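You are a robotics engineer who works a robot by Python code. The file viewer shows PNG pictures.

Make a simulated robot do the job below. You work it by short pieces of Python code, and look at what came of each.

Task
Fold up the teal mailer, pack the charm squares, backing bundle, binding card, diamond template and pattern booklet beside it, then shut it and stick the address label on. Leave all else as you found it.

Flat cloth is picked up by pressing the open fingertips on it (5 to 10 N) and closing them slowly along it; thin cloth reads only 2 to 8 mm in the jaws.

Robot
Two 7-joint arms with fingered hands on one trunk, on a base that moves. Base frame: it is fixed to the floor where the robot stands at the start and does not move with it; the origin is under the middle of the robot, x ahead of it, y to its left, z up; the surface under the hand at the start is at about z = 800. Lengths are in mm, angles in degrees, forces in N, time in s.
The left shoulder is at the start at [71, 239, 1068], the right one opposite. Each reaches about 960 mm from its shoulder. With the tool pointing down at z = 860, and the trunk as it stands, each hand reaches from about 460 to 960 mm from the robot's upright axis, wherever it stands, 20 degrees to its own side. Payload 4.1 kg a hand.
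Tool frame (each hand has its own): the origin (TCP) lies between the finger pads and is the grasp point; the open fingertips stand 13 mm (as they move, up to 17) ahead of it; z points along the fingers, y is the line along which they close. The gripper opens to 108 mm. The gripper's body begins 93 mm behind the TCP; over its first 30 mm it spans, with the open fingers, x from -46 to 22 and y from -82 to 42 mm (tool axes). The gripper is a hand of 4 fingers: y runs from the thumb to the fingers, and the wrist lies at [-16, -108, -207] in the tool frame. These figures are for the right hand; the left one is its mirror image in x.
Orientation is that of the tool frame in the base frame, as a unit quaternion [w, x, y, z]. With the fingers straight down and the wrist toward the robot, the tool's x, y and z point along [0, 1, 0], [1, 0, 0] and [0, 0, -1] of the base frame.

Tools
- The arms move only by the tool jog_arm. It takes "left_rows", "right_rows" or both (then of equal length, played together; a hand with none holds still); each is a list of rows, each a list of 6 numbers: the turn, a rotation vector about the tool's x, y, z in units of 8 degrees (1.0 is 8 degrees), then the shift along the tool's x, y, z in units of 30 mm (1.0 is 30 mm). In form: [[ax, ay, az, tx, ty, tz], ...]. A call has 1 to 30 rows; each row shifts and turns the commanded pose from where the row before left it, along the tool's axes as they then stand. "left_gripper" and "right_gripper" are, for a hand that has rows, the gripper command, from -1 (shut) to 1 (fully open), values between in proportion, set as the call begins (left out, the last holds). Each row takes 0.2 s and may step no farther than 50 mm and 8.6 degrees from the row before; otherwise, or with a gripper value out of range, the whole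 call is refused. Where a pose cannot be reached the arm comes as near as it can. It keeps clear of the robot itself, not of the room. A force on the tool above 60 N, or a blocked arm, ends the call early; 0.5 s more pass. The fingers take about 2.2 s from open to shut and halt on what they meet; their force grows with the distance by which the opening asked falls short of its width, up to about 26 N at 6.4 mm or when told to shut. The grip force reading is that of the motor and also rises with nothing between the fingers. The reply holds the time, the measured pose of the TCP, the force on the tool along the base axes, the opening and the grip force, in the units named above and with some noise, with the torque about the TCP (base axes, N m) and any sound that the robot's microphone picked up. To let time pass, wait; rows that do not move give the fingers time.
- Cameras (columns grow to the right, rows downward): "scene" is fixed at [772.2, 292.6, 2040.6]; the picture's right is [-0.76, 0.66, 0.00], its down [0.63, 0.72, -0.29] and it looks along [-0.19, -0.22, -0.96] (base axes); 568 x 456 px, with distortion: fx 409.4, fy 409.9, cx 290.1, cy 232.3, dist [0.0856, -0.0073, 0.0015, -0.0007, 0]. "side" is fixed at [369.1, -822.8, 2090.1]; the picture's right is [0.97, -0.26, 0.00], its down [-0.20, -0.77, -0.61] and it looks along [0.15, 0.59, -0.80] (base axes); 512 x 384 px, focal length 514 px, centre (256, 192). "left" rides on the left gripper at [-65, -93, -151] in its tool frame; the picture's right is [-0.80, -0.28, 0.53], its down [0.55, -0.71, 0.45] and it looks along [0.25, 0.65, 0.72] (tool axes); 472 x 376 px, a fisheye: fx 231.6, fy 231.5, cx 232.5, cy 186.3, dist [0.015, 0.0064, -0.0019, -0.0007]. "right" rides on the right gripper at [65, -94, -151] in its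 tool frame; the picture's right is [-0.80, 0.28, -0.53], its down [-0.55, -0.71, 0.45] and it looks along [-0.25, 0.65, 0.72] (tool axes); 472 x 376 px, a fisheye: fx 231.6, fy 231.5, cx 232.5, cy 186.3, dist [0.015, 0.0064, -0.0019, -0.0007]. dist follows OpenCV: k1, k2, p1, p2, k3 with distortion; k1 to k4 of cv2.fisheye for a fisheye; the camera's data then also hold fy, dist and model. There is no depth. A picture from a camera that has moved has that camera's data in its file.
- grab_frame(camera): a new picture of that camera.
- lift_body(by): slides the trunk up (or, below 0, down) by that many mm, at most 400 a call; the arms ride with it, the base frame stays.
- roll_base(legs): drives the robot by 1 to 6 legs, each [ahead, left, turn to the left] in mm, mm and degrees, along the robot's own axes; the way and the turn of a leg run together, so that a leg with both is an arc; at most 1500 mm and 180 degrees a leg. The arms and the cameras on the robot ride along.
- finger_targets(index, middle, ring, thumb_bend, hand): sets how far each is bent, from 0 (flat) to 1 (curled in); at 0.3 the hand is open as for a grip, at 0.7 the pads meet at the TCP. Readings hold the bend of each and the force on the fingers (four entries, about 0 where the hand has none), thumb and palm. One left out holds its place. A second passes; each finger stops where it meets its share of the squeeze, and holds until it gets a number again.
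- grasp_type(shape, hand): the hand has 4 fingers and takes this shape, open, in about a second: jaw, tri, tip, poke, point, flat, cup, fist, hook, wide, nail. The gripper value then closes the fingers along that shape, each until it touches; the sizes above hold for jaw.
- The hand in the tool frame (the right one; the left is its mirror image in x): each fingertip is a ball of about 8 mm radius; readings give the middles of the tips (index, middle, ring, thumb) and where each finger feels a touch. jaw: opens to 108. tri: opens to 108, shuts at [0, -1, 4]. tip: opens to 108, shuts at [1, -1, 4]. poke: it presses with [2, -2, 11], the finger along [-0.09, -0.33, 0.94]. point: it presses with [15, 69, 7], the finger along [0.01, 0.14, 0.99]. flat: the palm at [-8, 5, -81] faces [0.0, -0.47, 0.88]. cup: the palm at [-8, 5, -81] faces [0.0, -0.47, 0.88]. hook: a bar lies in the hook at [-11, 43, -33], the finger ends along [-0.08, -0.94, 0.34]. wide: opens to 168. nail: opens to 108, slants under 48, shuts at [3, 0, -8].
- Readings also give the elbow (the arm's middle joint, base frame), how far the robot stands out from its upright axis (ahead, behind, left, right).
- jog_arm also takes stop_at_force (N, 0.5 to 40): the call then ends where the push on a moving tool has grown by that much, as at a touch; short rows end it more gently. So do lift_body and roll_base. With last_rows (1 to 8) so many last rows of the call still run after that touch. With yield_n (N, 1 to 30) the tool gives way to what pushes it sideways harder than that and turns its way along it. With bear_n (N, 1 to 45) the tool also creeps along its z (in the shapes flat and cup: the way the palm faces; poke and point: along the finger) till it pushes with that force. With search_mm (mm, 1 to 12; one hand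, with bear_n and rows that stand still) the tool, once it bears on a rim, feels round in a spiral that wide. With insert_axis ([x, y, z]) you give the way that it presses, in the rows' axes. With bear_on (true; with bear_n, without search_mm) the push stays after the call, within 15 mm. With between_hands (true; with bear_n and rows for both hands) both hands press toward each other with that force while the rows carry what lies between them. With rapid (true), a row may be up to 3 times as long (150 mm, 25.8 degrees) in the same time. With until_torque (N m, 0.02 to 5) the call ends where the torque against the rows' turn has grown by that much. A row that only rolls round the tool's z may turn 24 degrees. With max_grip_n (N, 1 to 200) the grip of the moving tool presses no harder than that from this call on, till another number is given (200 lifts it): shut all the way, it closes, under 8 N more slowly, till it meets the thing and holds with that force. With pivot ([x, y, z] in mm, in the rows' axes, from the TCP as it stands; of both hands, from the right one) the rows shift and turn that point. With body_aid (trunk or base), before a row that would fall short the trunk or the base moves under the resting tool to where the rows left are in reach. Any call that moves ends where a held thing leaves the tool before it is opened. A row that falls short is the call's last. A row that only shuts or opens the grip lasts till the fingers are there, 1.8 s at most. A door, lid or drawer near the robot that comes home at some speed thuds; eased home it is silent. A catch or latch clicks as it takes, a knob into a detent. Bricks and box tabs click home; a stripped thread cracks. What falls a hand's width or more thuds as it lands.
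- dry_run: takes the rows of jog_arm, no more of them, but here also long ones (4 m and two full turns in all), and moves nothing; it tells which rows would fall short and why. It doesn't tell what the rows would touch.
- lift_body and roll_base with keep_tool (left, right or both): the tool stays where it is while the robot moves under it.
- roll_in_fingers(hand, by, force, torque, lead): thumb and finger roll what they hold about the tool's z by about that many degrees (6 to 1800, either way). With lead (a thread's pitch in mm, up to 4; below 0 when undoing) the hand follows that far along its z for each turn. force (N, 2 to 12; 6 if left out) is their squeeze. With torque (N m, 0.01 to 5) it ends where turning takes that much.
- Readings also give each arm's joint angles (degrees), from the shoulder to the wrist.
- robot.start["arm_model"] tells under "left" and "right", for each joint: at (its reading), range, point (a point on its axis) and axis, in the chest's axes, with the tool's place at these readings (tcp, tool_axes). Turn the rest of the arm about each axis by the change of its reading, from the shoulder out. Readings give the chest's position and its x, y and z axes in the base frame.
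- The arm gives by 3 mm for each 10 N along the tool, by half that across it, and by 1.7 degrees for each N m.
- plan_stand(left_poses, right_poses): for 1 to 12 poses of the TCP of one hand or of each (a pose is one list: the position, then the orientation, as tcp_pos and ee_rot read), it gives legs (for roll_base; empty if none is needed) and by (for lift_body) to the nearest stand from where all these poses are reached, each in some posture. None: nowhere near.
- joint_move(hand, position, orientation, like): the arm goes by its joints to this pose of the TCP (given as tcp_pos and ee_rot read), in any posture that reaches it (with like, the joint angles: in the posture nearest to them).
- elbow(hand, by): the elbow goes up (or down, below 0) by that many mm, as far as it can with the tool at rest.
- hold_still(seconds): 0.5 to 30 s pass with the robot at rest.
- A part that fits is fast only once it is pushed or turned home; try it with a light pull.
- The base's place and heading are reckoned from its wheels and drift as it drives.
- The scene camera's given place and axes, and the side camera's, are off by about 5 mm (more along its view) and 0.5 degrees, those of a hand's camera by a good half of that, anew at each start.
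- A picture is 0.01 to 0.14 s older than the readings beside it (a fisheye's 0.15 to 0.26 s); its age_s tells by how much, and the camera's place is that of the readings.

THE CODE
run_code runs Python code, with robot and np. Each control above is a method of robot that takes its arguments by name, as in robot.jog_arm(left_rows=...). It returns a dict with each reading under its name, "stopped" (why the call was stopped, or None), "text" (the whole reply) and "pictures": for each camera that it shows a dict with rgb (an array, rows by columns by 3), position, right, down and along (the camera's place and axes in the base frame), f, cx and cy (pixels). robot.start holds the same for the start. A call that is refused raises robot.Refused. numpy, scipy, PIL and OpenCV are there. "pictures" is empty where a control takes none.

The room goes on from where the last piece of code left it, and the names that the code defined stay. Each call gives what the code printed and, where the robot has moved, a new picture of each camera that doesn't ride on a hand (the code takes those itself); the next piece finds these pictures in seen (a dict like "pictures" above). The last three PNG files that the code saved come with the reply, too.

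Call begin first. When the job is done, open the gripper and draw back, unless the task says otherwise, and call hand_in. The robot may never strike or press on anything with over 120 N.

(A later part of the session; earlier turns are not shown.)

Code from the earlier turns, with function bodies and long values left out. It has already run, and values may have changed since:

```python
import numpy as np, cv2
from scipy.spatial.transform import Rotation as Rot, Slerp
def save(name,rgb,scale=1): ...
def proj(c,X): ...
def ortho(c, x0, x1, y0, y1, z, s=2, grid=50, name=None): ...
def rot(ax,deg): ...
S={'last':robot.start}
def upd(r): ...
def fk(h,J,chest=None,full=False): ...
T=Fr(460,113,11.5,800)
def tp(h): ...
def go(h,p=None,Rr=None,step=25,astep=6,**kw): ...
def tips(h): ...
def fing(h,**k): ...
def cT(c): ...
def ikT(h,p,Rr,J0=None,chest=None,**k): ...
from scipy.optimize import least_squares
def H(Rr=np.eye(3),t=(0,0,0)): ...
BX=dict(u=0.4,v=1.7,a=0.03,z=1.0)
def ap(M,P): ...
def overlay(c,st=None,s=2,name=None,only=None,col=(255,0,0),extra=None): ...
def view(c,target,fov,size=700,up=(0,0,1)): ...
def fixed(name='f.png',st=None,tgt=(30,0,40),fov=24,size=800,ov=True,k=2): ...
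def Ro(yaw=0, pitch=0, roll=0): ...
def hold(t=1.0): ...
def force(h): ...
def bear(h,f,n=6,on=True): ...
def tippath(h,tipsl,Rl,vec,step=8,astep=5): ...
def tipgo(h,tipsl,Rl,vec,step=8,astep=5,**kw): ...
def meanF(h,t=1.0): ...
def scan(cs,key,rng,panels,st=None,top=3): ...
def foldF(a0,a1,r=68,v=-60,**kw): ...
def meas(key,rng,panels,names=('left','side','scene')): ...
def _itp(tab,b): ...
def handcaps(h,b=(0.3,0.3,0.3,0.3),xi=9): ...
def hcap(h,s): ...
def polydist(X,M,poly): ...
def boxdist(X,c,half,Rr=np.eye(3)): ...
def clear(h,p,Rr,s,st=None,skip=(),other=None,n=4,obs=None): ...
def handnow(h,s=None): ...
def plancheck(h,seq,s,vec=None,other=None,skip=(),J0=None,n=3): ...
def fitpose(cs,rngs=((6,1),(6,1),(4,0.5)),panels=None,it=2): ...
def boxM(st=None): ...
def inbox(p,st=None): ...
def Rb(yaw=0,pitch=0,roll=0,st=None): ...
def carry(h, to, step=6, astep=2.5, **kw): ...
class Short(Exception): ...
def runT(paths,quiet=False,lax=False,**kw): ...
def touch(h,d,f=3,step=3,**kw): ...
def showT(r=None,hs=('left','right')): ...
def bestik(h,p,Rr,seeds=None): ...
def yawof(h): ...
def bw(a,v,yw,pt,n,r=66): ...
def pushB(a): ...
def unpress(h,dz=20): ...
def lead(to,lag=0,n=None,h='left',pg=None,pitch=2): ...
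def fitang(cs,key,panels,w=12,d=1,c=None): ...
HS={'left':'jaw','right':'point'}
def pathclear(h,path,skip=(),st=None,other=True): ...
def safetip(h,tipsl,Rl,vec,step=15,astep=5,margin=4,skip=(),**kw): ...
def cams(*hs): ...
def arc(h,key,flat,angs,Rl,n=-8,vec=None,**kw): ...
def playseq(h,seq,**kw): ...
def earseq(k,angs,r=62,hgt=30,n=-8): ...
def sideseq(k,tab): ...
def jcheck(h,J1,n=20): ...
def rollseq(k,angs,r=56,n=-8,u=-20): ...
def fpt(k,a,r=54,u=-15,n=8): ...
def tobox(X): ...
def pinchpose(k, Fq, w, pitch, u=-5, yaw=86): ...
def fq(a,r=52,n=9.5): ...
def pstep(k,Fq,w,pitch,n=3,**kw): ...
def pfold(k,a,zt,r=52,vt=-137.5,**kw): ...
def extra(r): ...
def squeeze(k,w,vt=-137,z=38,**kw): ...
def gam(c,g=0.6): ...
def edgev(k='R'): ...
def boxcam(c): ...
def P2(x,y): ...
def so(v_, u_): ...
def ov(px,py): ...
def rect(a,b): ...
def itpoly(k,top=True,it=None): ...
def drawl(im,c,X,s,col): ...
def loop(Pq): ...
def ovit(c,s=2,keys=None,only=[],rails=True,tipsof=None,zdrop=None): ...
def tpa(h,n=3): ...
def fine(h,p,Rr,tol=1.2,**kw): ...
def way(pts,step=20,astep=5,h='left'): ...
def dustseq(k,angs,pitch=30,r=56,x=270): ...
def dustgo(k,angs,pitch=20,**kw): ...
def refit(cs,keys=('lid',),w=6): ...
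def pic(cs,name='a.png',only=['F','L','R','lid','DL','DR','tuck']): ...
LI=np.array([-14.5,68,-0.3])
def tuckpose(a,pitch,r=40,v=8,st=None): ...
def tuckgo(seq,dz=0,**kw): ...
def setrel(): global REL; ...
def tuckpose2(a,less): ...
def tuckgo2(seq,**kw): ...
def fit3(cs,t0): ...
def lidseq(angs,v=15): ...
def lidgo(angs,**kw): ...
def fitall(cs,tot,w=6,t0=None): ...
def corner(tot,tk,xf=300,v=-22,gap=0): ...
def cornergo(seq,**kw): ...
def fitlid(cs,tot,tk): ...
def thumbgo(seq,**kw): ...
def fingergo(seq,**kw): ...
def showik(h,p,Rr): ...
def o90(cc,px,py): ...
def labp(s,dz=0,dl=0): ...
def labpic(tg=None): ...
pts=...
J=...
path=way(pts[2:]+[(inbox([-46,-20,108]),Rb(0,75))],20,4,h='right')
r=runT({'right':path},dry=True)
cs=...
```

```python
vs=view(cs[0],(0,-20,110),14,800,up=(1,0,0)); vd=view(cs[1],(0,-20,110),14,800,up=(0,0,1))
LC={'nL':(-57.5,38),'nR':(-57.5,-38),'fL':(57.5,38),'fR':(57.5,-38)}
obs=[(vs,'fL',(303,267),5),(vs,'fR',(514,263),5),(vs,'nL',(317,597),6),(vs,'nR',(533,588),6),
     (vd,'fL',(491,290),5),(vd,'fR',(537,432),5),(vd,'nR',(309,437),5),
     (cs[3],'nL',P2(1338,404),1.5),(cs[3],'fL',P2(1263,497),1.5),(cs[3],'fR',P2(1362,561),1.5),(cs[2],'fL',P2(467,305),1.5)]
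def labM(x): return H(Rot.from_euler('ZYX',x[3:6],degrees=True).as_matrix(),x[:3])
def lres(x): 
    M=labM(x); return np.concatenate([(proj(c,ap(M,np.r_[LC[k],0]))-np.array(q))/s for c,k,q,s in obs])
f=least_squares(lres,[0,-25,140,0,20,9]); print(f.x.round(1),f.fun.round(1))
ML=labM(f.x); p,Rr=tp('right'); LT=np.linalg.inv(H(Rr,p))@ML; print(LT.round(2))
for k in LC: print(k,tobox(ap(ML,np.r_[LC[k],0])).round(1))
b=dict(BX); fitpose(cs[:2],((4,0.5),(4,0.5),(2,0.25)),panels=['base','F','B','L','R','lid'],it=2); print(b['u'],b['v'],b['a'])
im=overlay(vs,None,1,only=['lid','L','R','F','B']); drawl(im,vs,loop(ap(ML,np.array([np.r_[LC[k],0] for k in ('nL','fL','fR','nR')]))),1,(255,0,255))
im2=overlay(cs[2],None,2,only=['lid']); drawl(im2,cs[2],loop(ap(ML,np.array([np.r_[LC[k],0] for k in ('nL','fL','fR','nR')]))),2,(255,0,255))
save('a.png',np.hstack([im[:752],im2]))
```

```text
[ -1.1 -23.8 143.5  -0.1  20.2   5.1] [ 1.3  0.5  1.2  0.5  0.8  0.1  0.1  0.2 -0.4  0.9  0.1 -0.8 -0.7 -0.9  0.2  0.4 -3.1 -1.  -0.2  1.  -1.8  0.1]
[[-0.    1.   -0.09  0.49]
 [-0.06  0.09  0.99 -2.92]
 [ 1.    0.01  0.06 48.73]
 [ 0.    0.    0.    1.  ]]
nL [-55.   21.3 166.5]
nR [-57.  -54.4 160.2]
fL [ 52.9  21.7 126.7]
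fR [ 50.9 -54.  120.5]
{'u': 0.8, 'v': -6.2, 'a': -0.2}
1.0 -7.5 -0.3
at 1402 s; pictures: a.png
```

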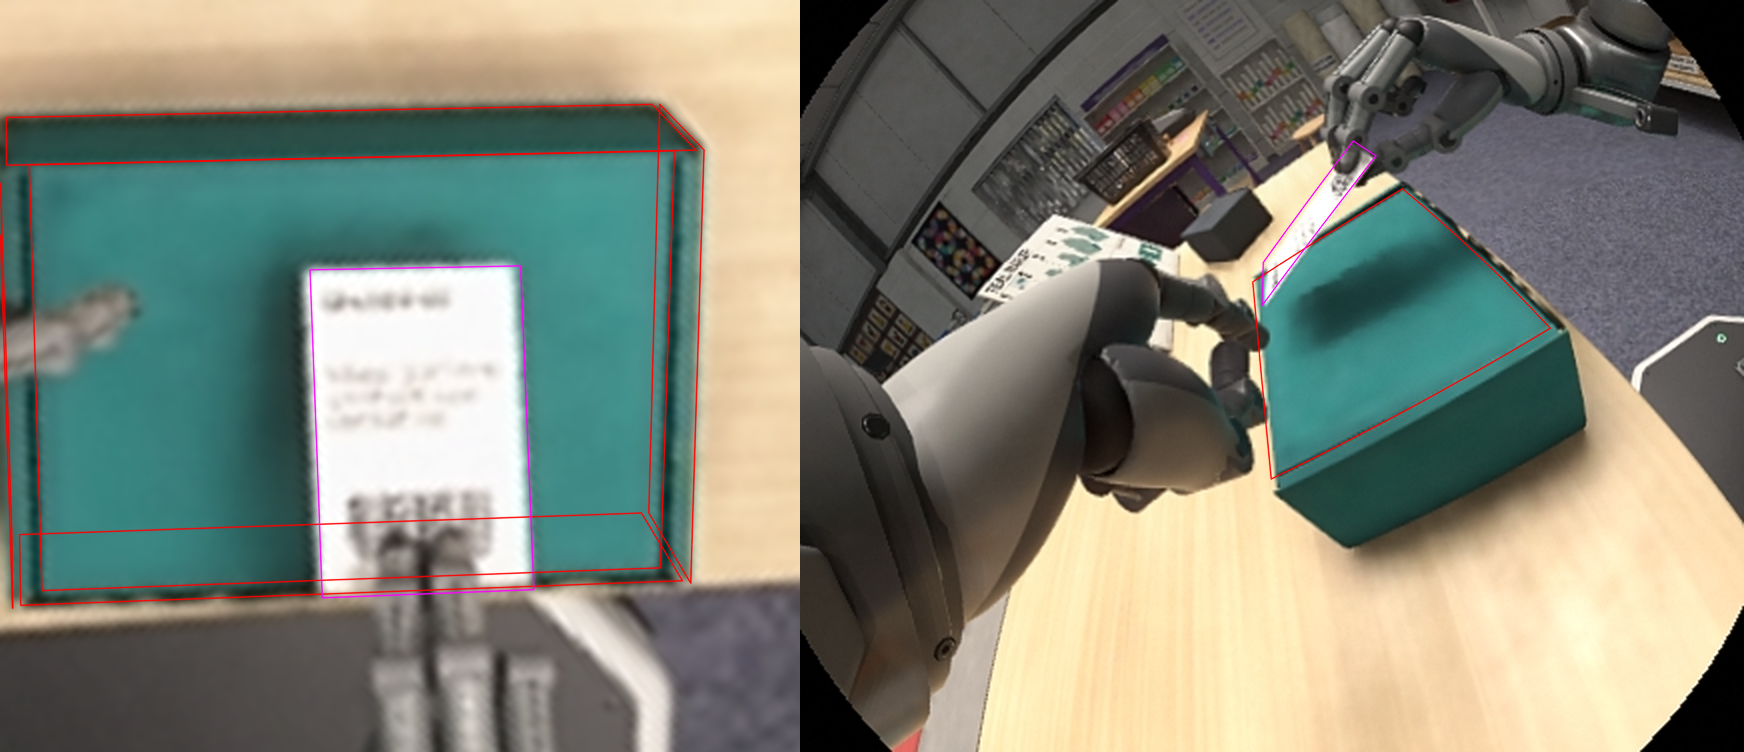

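```python
def handfor(tilt,far):
    Rl=rot('z',BX['a'])@rot('y',tilt); M=H(Rl,inbox(far)-Rl@np.array([57.5,0,0])); Hh=M@np.linalg.inv(LT); return Hh[:3,3],Hh[:3,:3]
for t in (17,14,12):
    p,Rr=handfor(t,[58,-21,85.5]); print(t,tobox(p).round(1),clear('right',p,Rr,HS['right'],n=4))
p,Rr=handfor(16,[58,-21,92]); go('right',p,Rr,step=5,astep=2,stop_at_force=4); fine('right',p,Rr)
def labnow():
    p,Rr=tp('right'); return H(Rr,p)@LT
def labview(M,name='a.png'):
    cs=cams('left'); Q=loop(ap(M,np.array([np.r_[LC[k],0] for k in ('nL','fL','fR','nR')])))
    o=[]
    for v in (view(cs[0],(0,-20,90),12,650,up=(1,0,0)),view(cs[1],(0,-20,90),11,650),view(cs[2],(0,-25,95),50,650)):
        im=v['rgb'].copy(); drawl(im,v,Q,1,(255,0,255)); o.append(im)
    save(name,np.hstack(o)); return cs
cs=labview(labnow())
```

```text
17 [-43.6 -21.6 116.8] [(5, 'th2', 'F'), (8, 'th2', 'lid'), (8, 'th2', 'tuck'), (42, 'th2', 'stack')]
14 [-45.1 -21.6 111.4] [(-3, 'th2', 'F'), (1, 'th2', 'lid'), (1, 'th2', 'tuck'), (35, 'th2', 'stack')]
12 [-46.  -21.6 107.8] [(-8, 'th2', 'F'), (-3, 'th2', 'lid'), (-3, 'th2', 'tuck'), (30, 'th2', 'stack')]
t 1404.0 
  right p [-42.5 -28.7 121.1] F [0.  0.  0.5] w 0.0 ff [4.3, 4.7, 0.0, 0.0, 9.0, 0.0] J [-20   2 -45  94  33  50 -55]
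   right_touch [[9.9, 1.1, 3.0], [-10.1, -1.8, 3.0], None, [1.3, -1.5, 2.9]]
at 1407 s; pictures: scene, side, a.png
```

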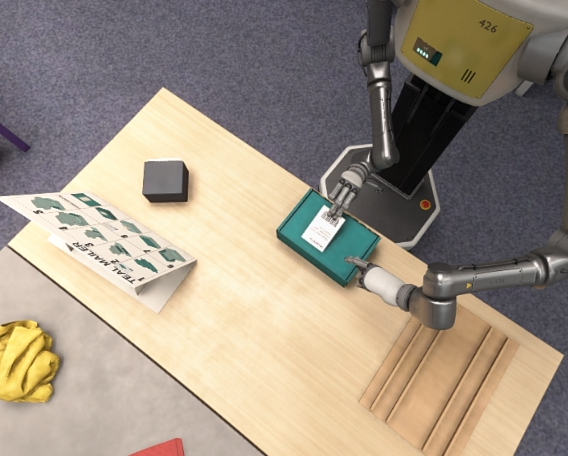

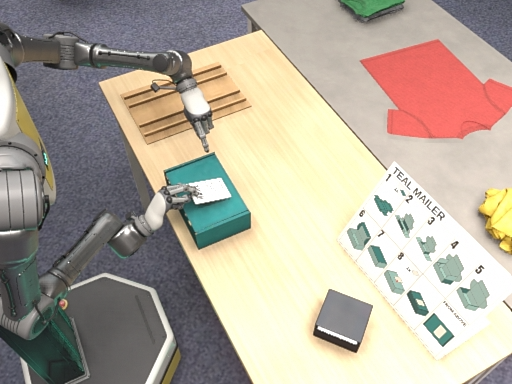

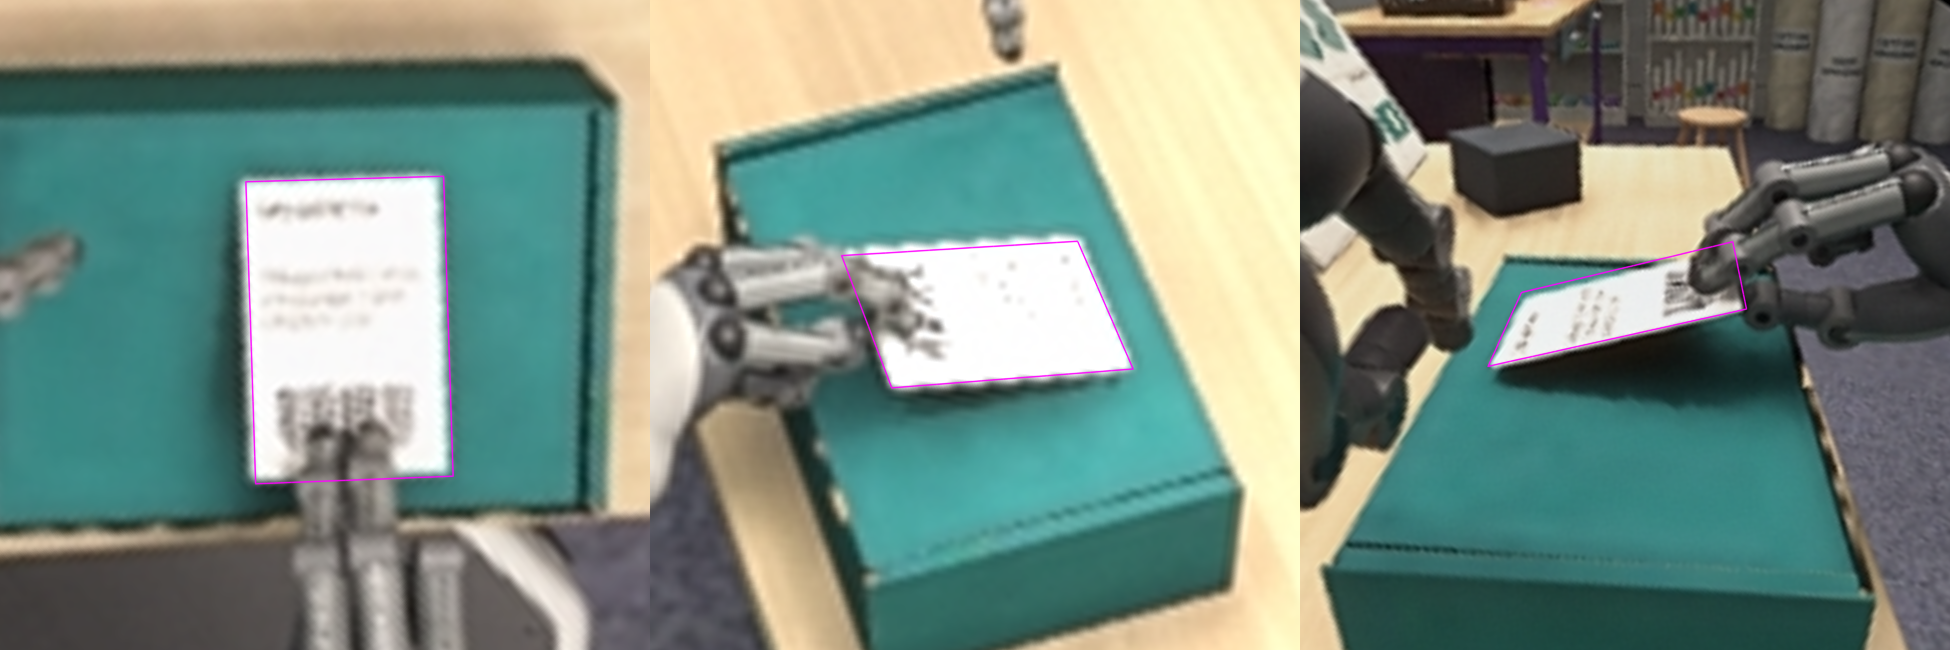

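```python
p,Rr=handfor(19.5,[58,-22,84]); print(tobox(p),clear('right',p,Rr,HS['right'],n=3))
go('right',p,Rr,step=1,astep=0.7,stop_at_force=3,lax=True); r=hold(0.6); showT(r,('right',)); print(extra(r))
safetip('left',[inbox([50,-10,125])],[Rb(-85,15)],LI)
cs=labview(labnow())
```

```text
[-42.15012939 -22.5638424  119.68918304] [(9, 'th2', 'F'), (13, 'th2', 'lid'), (13, 'th2', 'tuck')]
t 1408.6 
  right p [-42.1 -27.7 118.7] F [-0.2  0.4 -0.3] w 0.0 ff [4.2, 5.0, 0.1, 0.1, 9.1, 0.0] J [-21   1 -44  97  36  45 -57]
   right_touch [[10.0, 0.9, 3.2], [-8.3, -0.9, 3.0], None, [0.4, -0.9, 2.8]]
t 1409.2 
  right p [-42.2 -27.7 118.6] F [-0.  -0.7 -0.2] w 0.0 ff [4.2, 4.8, 0.0, 0.0, 9.1, 0.0] J [-21   1 -44  97  36  45 -57]
   right_touch [[9.6, 0.4, 3.2], [-7.6, -1.1, 3.2], None, [1.6, -1.3, 3.3]]
{}
clear (31, 'idx3', 'lid', 10, 11)
at 1411 s; pictures: scene, side, a.png
```

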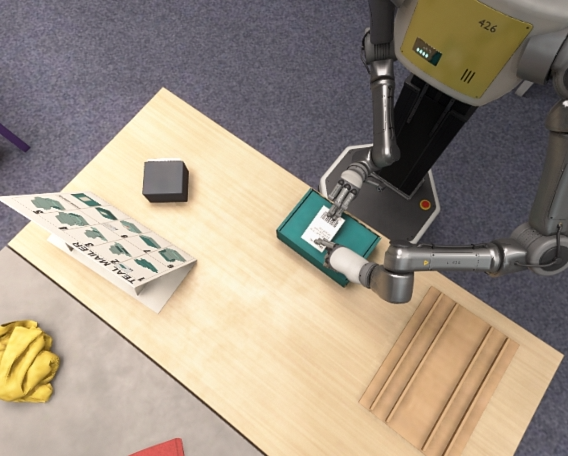

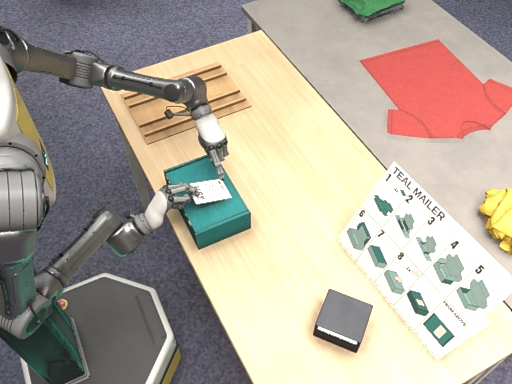

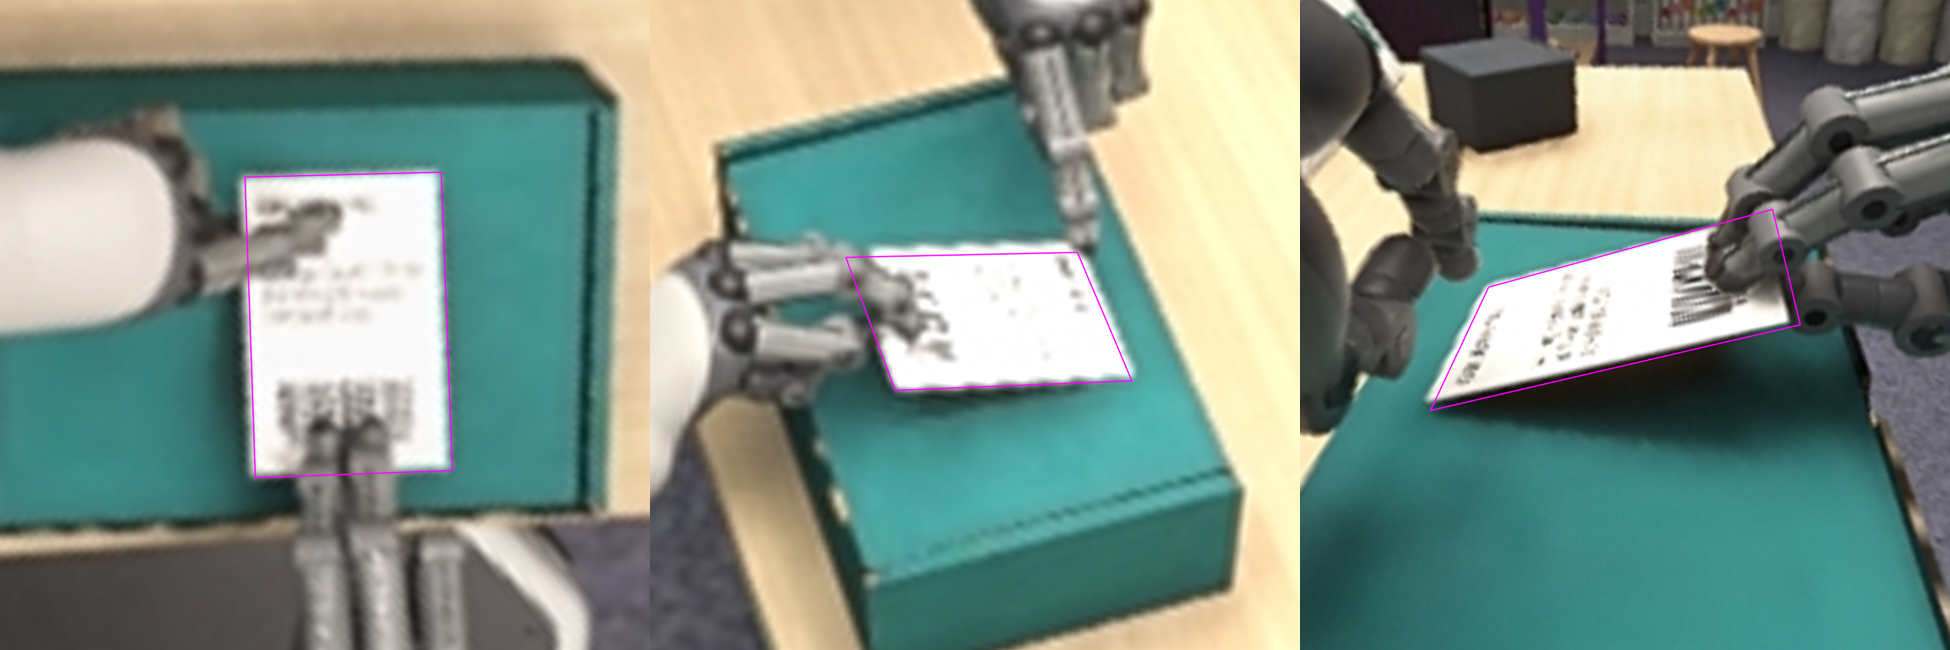

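```python
save('a.png',np.hstack([ortho(boxcam(c),-100,100,-140,140,86.5,2.3,20) for c in cs]))
```

```text
at 1411 s; pictures: a.png
```

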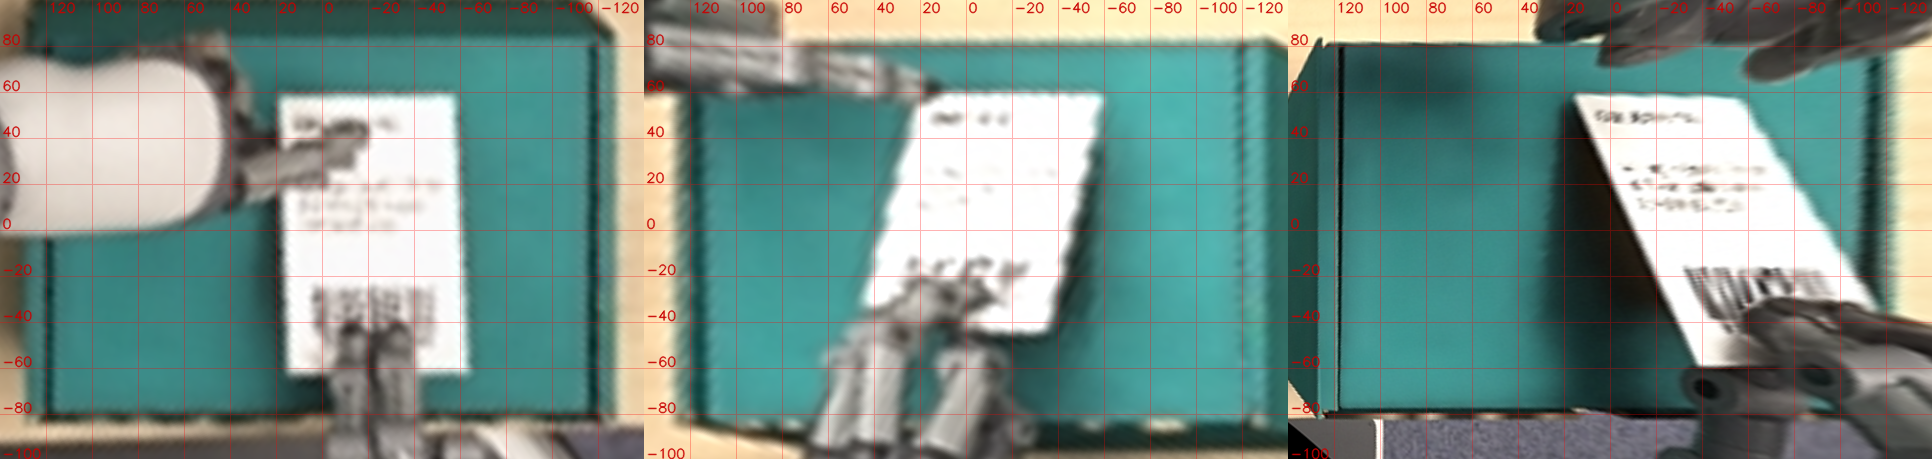

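```python
M0=labnow()
r=fing('right',index=0.56,middle=0.56); r=hold(0.8); showT(r,('right',)); print(r['right_fingertips'],extra(r)); print(tobox(tips('right')).round(1))
cs=labview(M0,'a.png')
p,Rr=tp('right'); go('right',p+[-4,0,-1],Rr,step=1,stop_at_force=3,lax=True)
cs=labview(M0,'b.png')
```

```text
t 1413.2 
  right p [-42.1 -27.9 118.6] F [-0.1  0.4  0.2] w 19.4 ff [0.0, 0.1, 0.0, 0.1, 0.0, 0.1] J [-21   1 -44  97  36  45 -57]
[[9.3, 25.9, 5.6], [-9.9, 27.1, 4.4], [-27.1, -4.3, -71.5], [1.2, -6.7, 3.5]] {}
[[ -30.7  -10.4  141.2]
 [ -30.9  -29.4  144.2]
 [-112.   -49.7  136.1]
 [ -41.3  -21.1  111.1]]
t 1414.4 
  right p [-44.4 -29.3 119.2] F [-0.  -0.1  0.4] w 19.4 ff [0.1, 0.0, 0.1, 0.0, 0.1, 0.0] J [-22   2 -45  97  36  46 -57]
at 1414 s; pictures: scene, side, a.png, b.png
```

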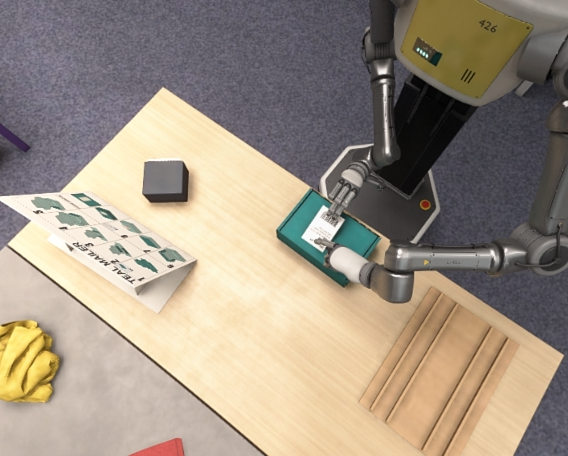

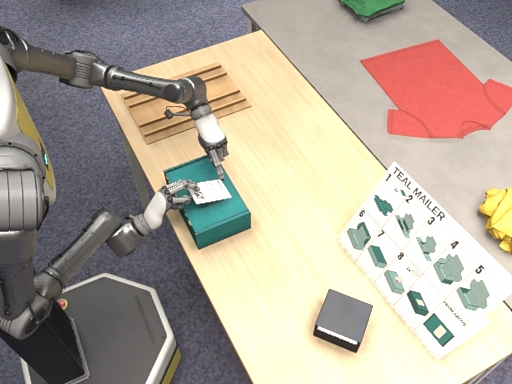

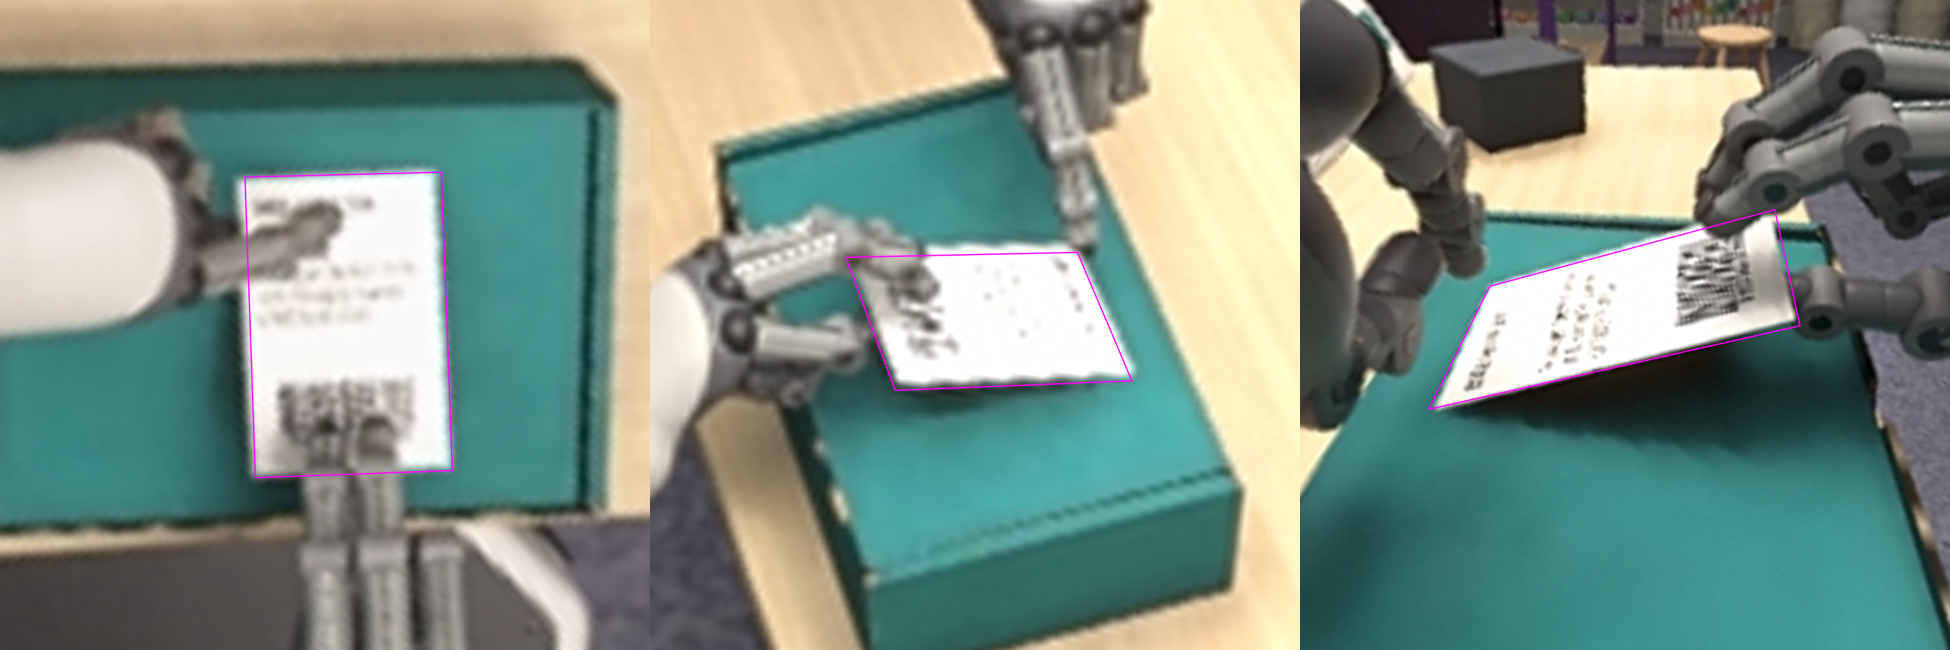

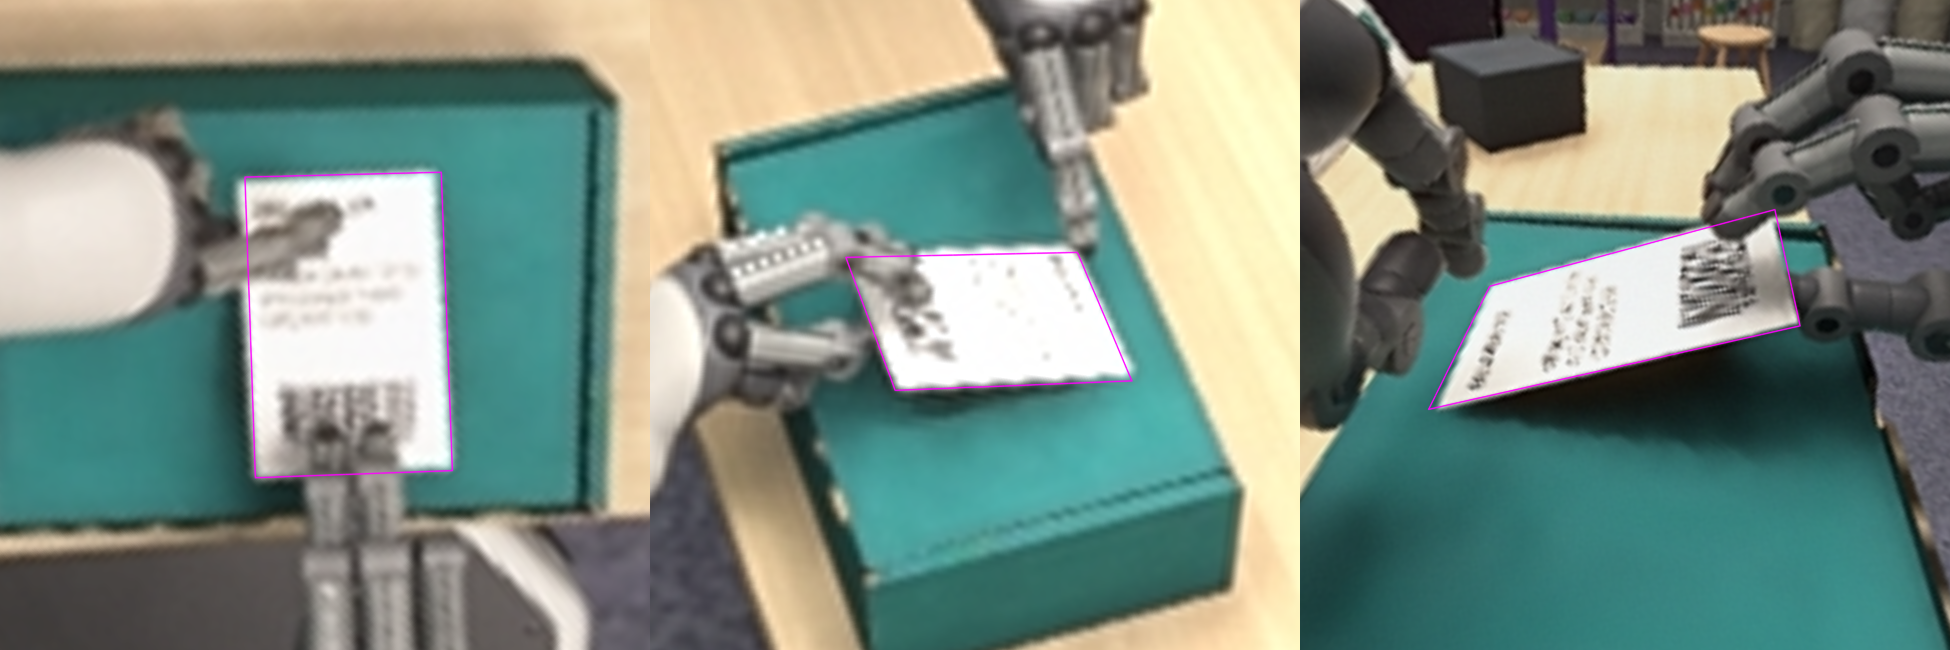

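```python
tipgo('left',[inbox([50,-18,108])],[Rb(-85,15)],LI,4,4,quiet=True)
r=touch('left',[0,0,-14],2.2,step=1); print(tobox(tips('left')[0]).round(1),extra(r)); print(meanF('left',0.6),S['last']['left_finger forces'],S['last']['right_finger forces'])
if S['last']['left_finger forces'][0]<1.0:
    r=bear('left',2.5,3,on=False); print(tobox(tips('left')[0]).round(1))
cs=labview(M0,'a.png')
```

```text
t 1420.2 STOP: stopped in row 14 (left hand): the force on the tool changed by as much as was asked; the commanded pose now l
  left p [58.9 47.5 76.7] F [-0.4  0.3  0.5] w 0.0 ff [0.4, 0.0, 0.0, 0.0, 0.0, 0.0] J [ 28  33 -44  98  77 -53 -46]
   left_touch [[-17.5, 66.1, 6.4], None, None, None]
[ 49.  -13.5  95.8] {'stopped in row 14 (left hand)': "the force on the tool changed by as much as was asked; the commanded pose now lies on the row's line, as far along as the tool got"}
[ 0.26 -0.11  0.6 ] [0.8, 0.1, 0.1, 0.0, 0.0, 0.0] [0.1, 0.0, 0.0, 0.0, 0.1, 0.0]
t 1421.5 
  left p [59.7 46.9 77. ] F [0.5 0.3 1.1] w 103.8 ff [1.5, 0.1, 0.0, 0.1, 0.1, 0.1] J [ 27  33 -44  98  77 -53 -46]
   left_touch [[-17.5, 65.4, 6.4], None, None, None]
[ 50.3 -12.1  94.2]
at 1422 s; pictures: scene, side, a.png
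```

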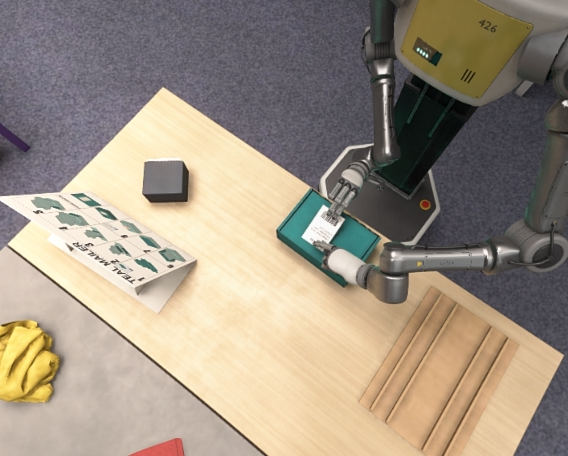

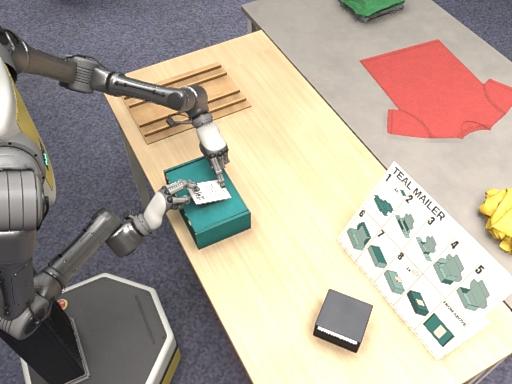

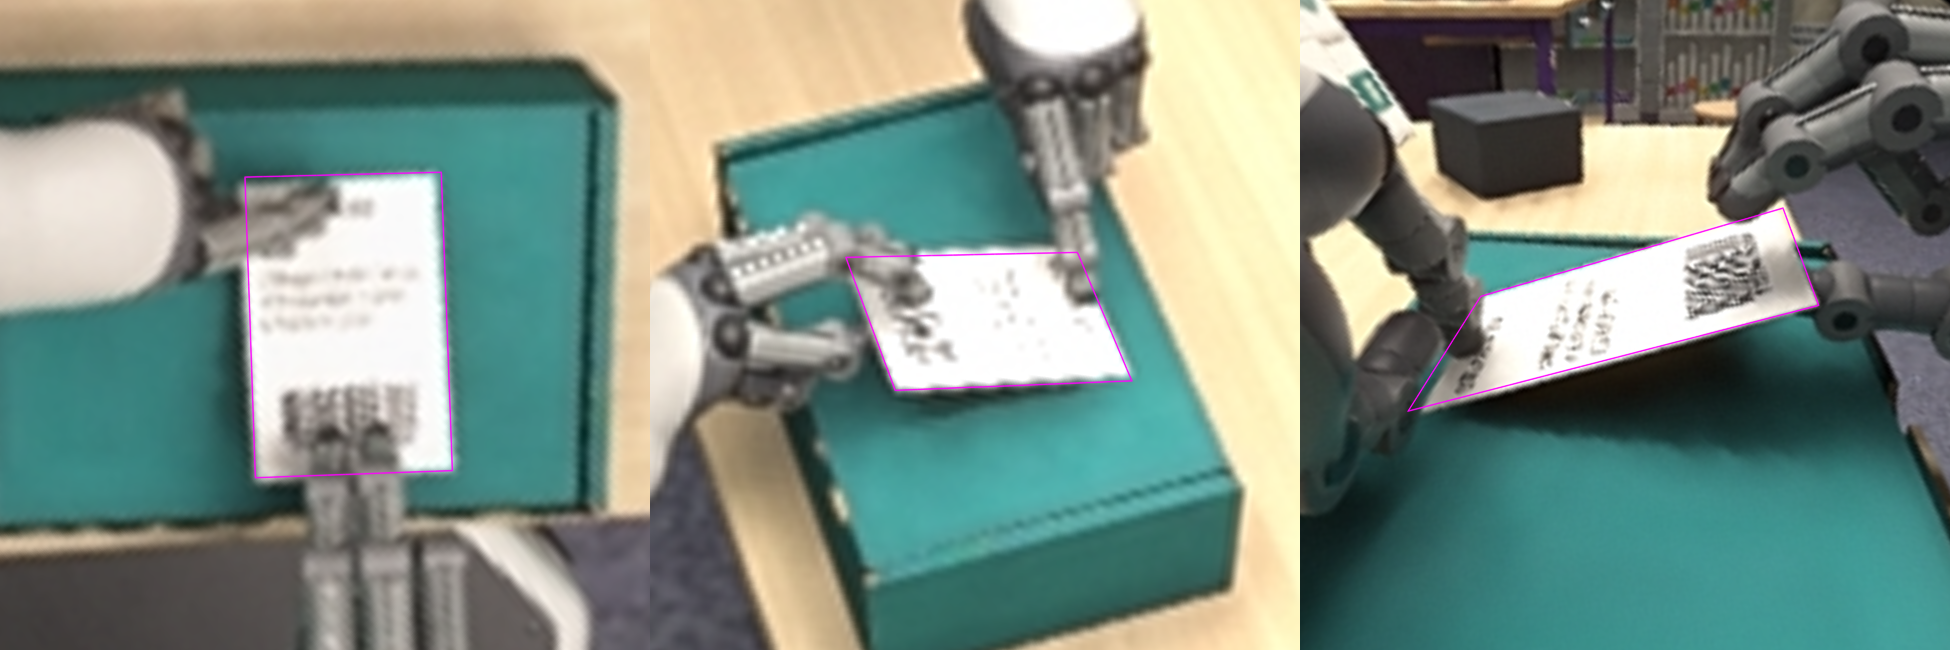

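```python
bear('left',3,3,on=True)
HS['right']=(0.56,0.56,0.95,0.7)
tv=np.array(S['last']['right_fingertips'][3]); t0=tobox(tips('right')[3]); print(t0)
tl=[inbox([t0[0]-3,t0[1],105]),inbox([t0[0]-6,t0[1],101.5]),inbox([t0[0]-16,t0[1],101.5])]; Rl=[Rb(0,64),Rb(0,56),Rb(0,55)]
print(pathclear('right',tippath('right',tl,Rl,tv,4,2)))
r=tipgo('right',tl[:2],Rl[:2],tv,1.5,2,stop_at_force=4,lax=True); print(extra(r))
cs=labview(M0,'a.png')
r=tipgo('right',[tl[2],inbox([t0[0]-30,t0[1],103])],[Rl[2],Rl[2]],tv,1.5,2,stop_at_force=4,lax=True); print(extra(r)); r=hold(0.8); showT(r); print(extra(r))
MF=H(rot('z',BX['a'])@rot('y',-1.5),inbox([0,-20,85]))
cs=labview(MF,'b.png')
```

```text
t 1422.6 
  left p [59.  45.9 76.3] F [0.8 0.4 1. ] w 0.1 ff [1.3, 0.0, 0.0, 0.1, 0.0, 0.0] J [ 28  32 -44  98  77 -53 -46]
   left_still pressing with 3
   left_touch [[-17.6, 67.1, 5.3], None, None, None]
[-43.62838209 -22.52212112 111.92642481]
(8, 'th3', 'lid', 9, 13)
t 1425.8 
  right p [-48.4 -29.8 108.4] F [ 0.4 -0.4 -0.2] w 19.5 ff [0.1, 0.0, 0.1, 0.0, 0.2, 0.0] J [-15  13 -52 115  88  48 -95]
{}
t 1429.6 
  right p [-72.2 -29.6 111.6] F [-0.2 -0.3  0. ] w 19.6 ff [0.0, 0.0, 0.1, 0.0, 0.0, 0.1] J [-18  14 -53 117  87  48 -96]
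{}
t 1430.4 
  left p [61.2 45.2 74.2] F [-0.1  1.1  1.4] w 103.7 ff [2.5, 0.0, 0.0, 0.0, 0.1, 0.1] J [ 28  32 -44  97  77 -53 -47]
  right p [-72.2 -29.7 111.5] F [-0.   0.4  0.2] w 19.6 ff [0.0, 0.1, 0.1, 0.0, 0.0, 0.1] J [-18  14 -53 117  87  48 -96]
   left_still pressing with 3
   left_touch [[-15.2, 66.0, 5.6], None, None, None]
{}
at 1430 s; pictures: scene, side, a.png, b.png
```

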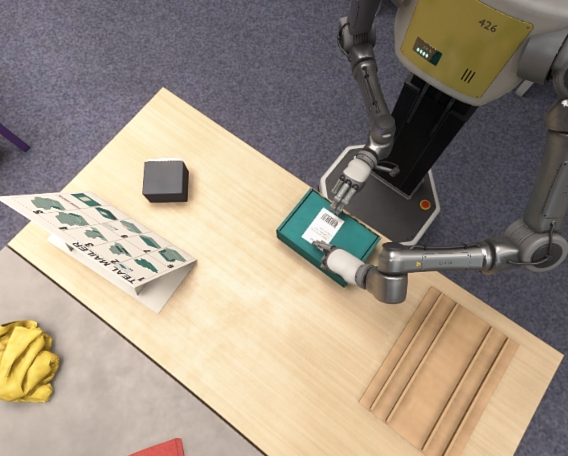

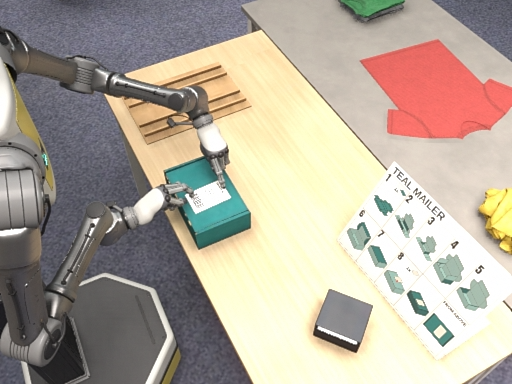

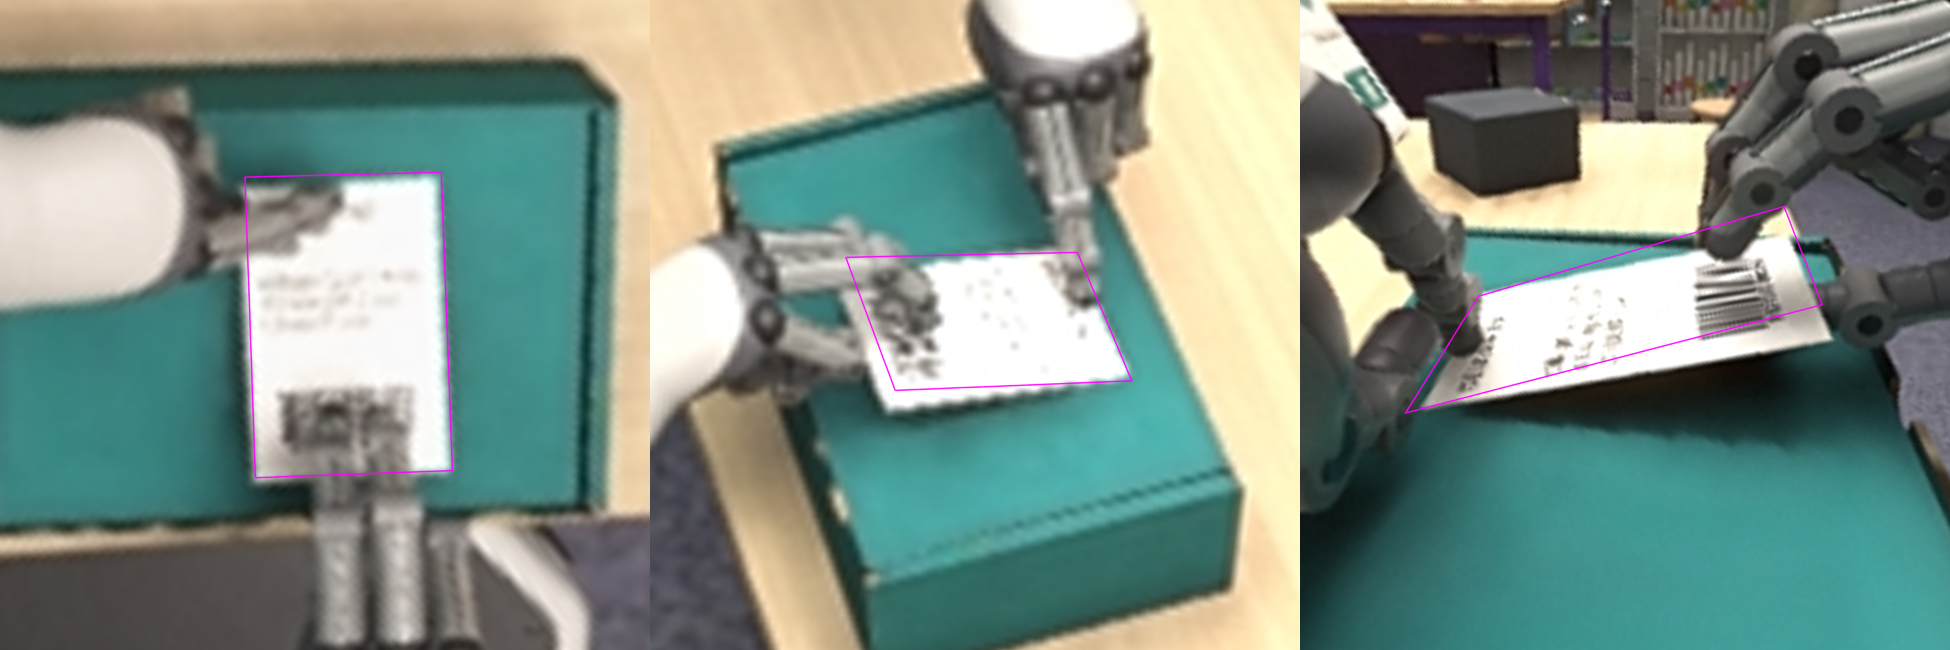

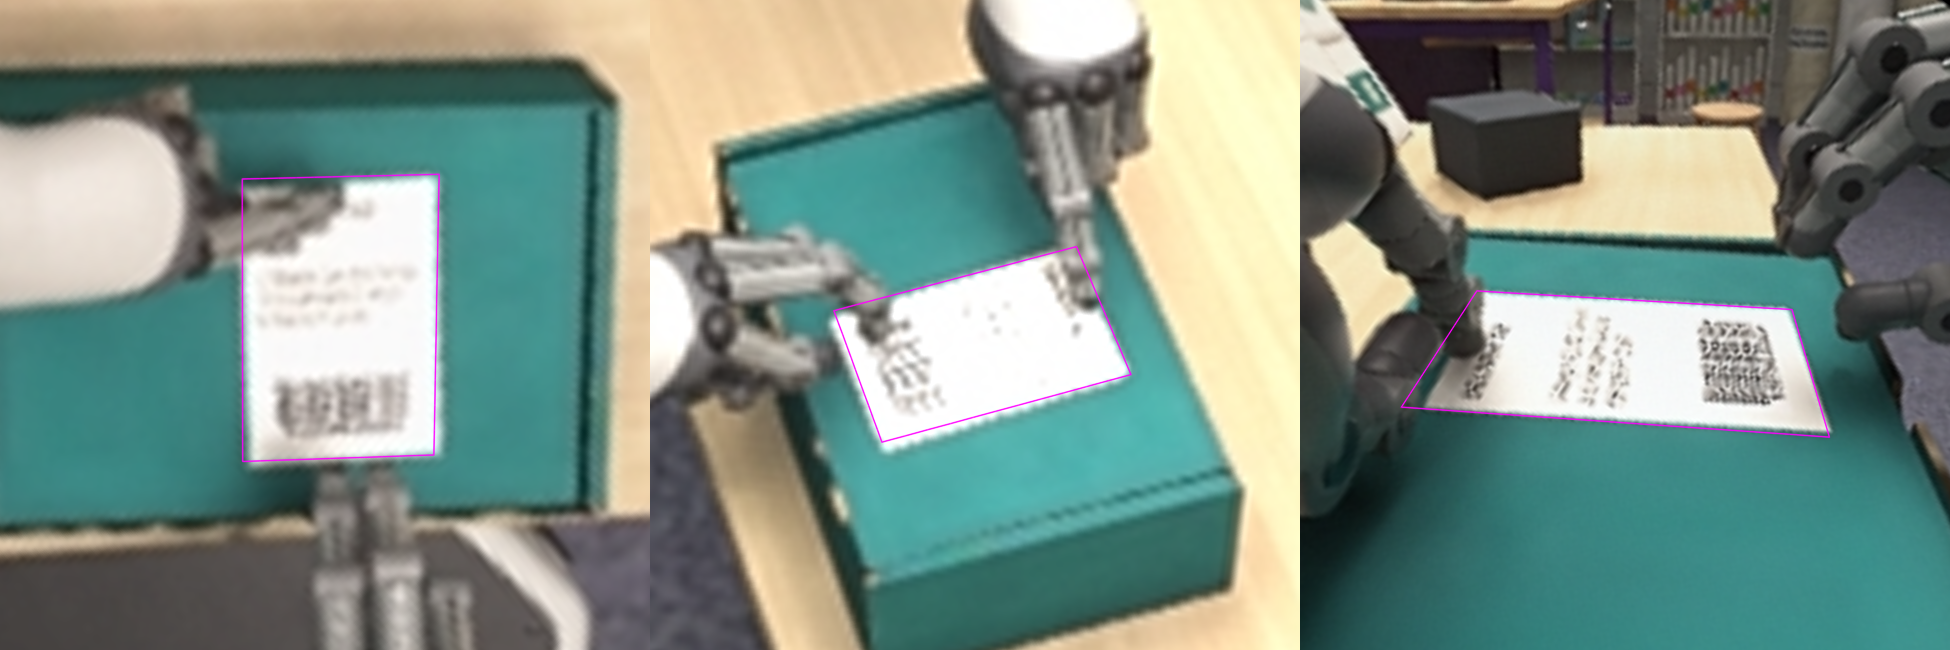

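```python
p,Rr=tp('right'); go('right',p+[-25,0,25],Rr,step=8,quiet=True)
go('right',inbox([-90,-230,190]),Rb(25,45),quiet=True)
r=bear('left',8,8,on=False); print(extra(r))
def presspt(u,v,f=9):
    t0=tips('left')[0]
    tipgo('left',[np.array([t0[0],t0[1],106]),inbox([u,v,106]),inbox([u,v,99])],[Rb(-85,8)]*3,LI,6,4,quiet=True,lax=True)
    p,Rr=tp('left'); r=go('left',p+[0,0,-12],Rr,step=1.5,stop_at_force=3,lax=True,quiet=True)
    r=upd(robot.jog_arm(left_rows=[[0.]*6]*9,bear_n=f)); print((u,v),tobox(tips('left')[0]).round(1),force('left').round(1),r['left_finger forces'][0],{k:r[k] for k in r if 'heard' in k})
presspt(0,-20)
cs=labview(MF,'a.png')
```

```text
t 1436.4 
  left p [58.3 41.5 73.2] F [-0.2  3.1  6.6] w 0.1 ff [7.7, 0.1, 0.0, 0.1, 0.0, 0.0] J [ 27  32 -44  97  78 -53 -48]
   left_touch [[-14.4, 67.1, 5.1], None, None, None]
{}
(0, -20) [  0.3 -19.6  89.8] [-0.6  3.3  8.8] 8.5 {}
at 1444 s; pictures: scene, side, a.png
```

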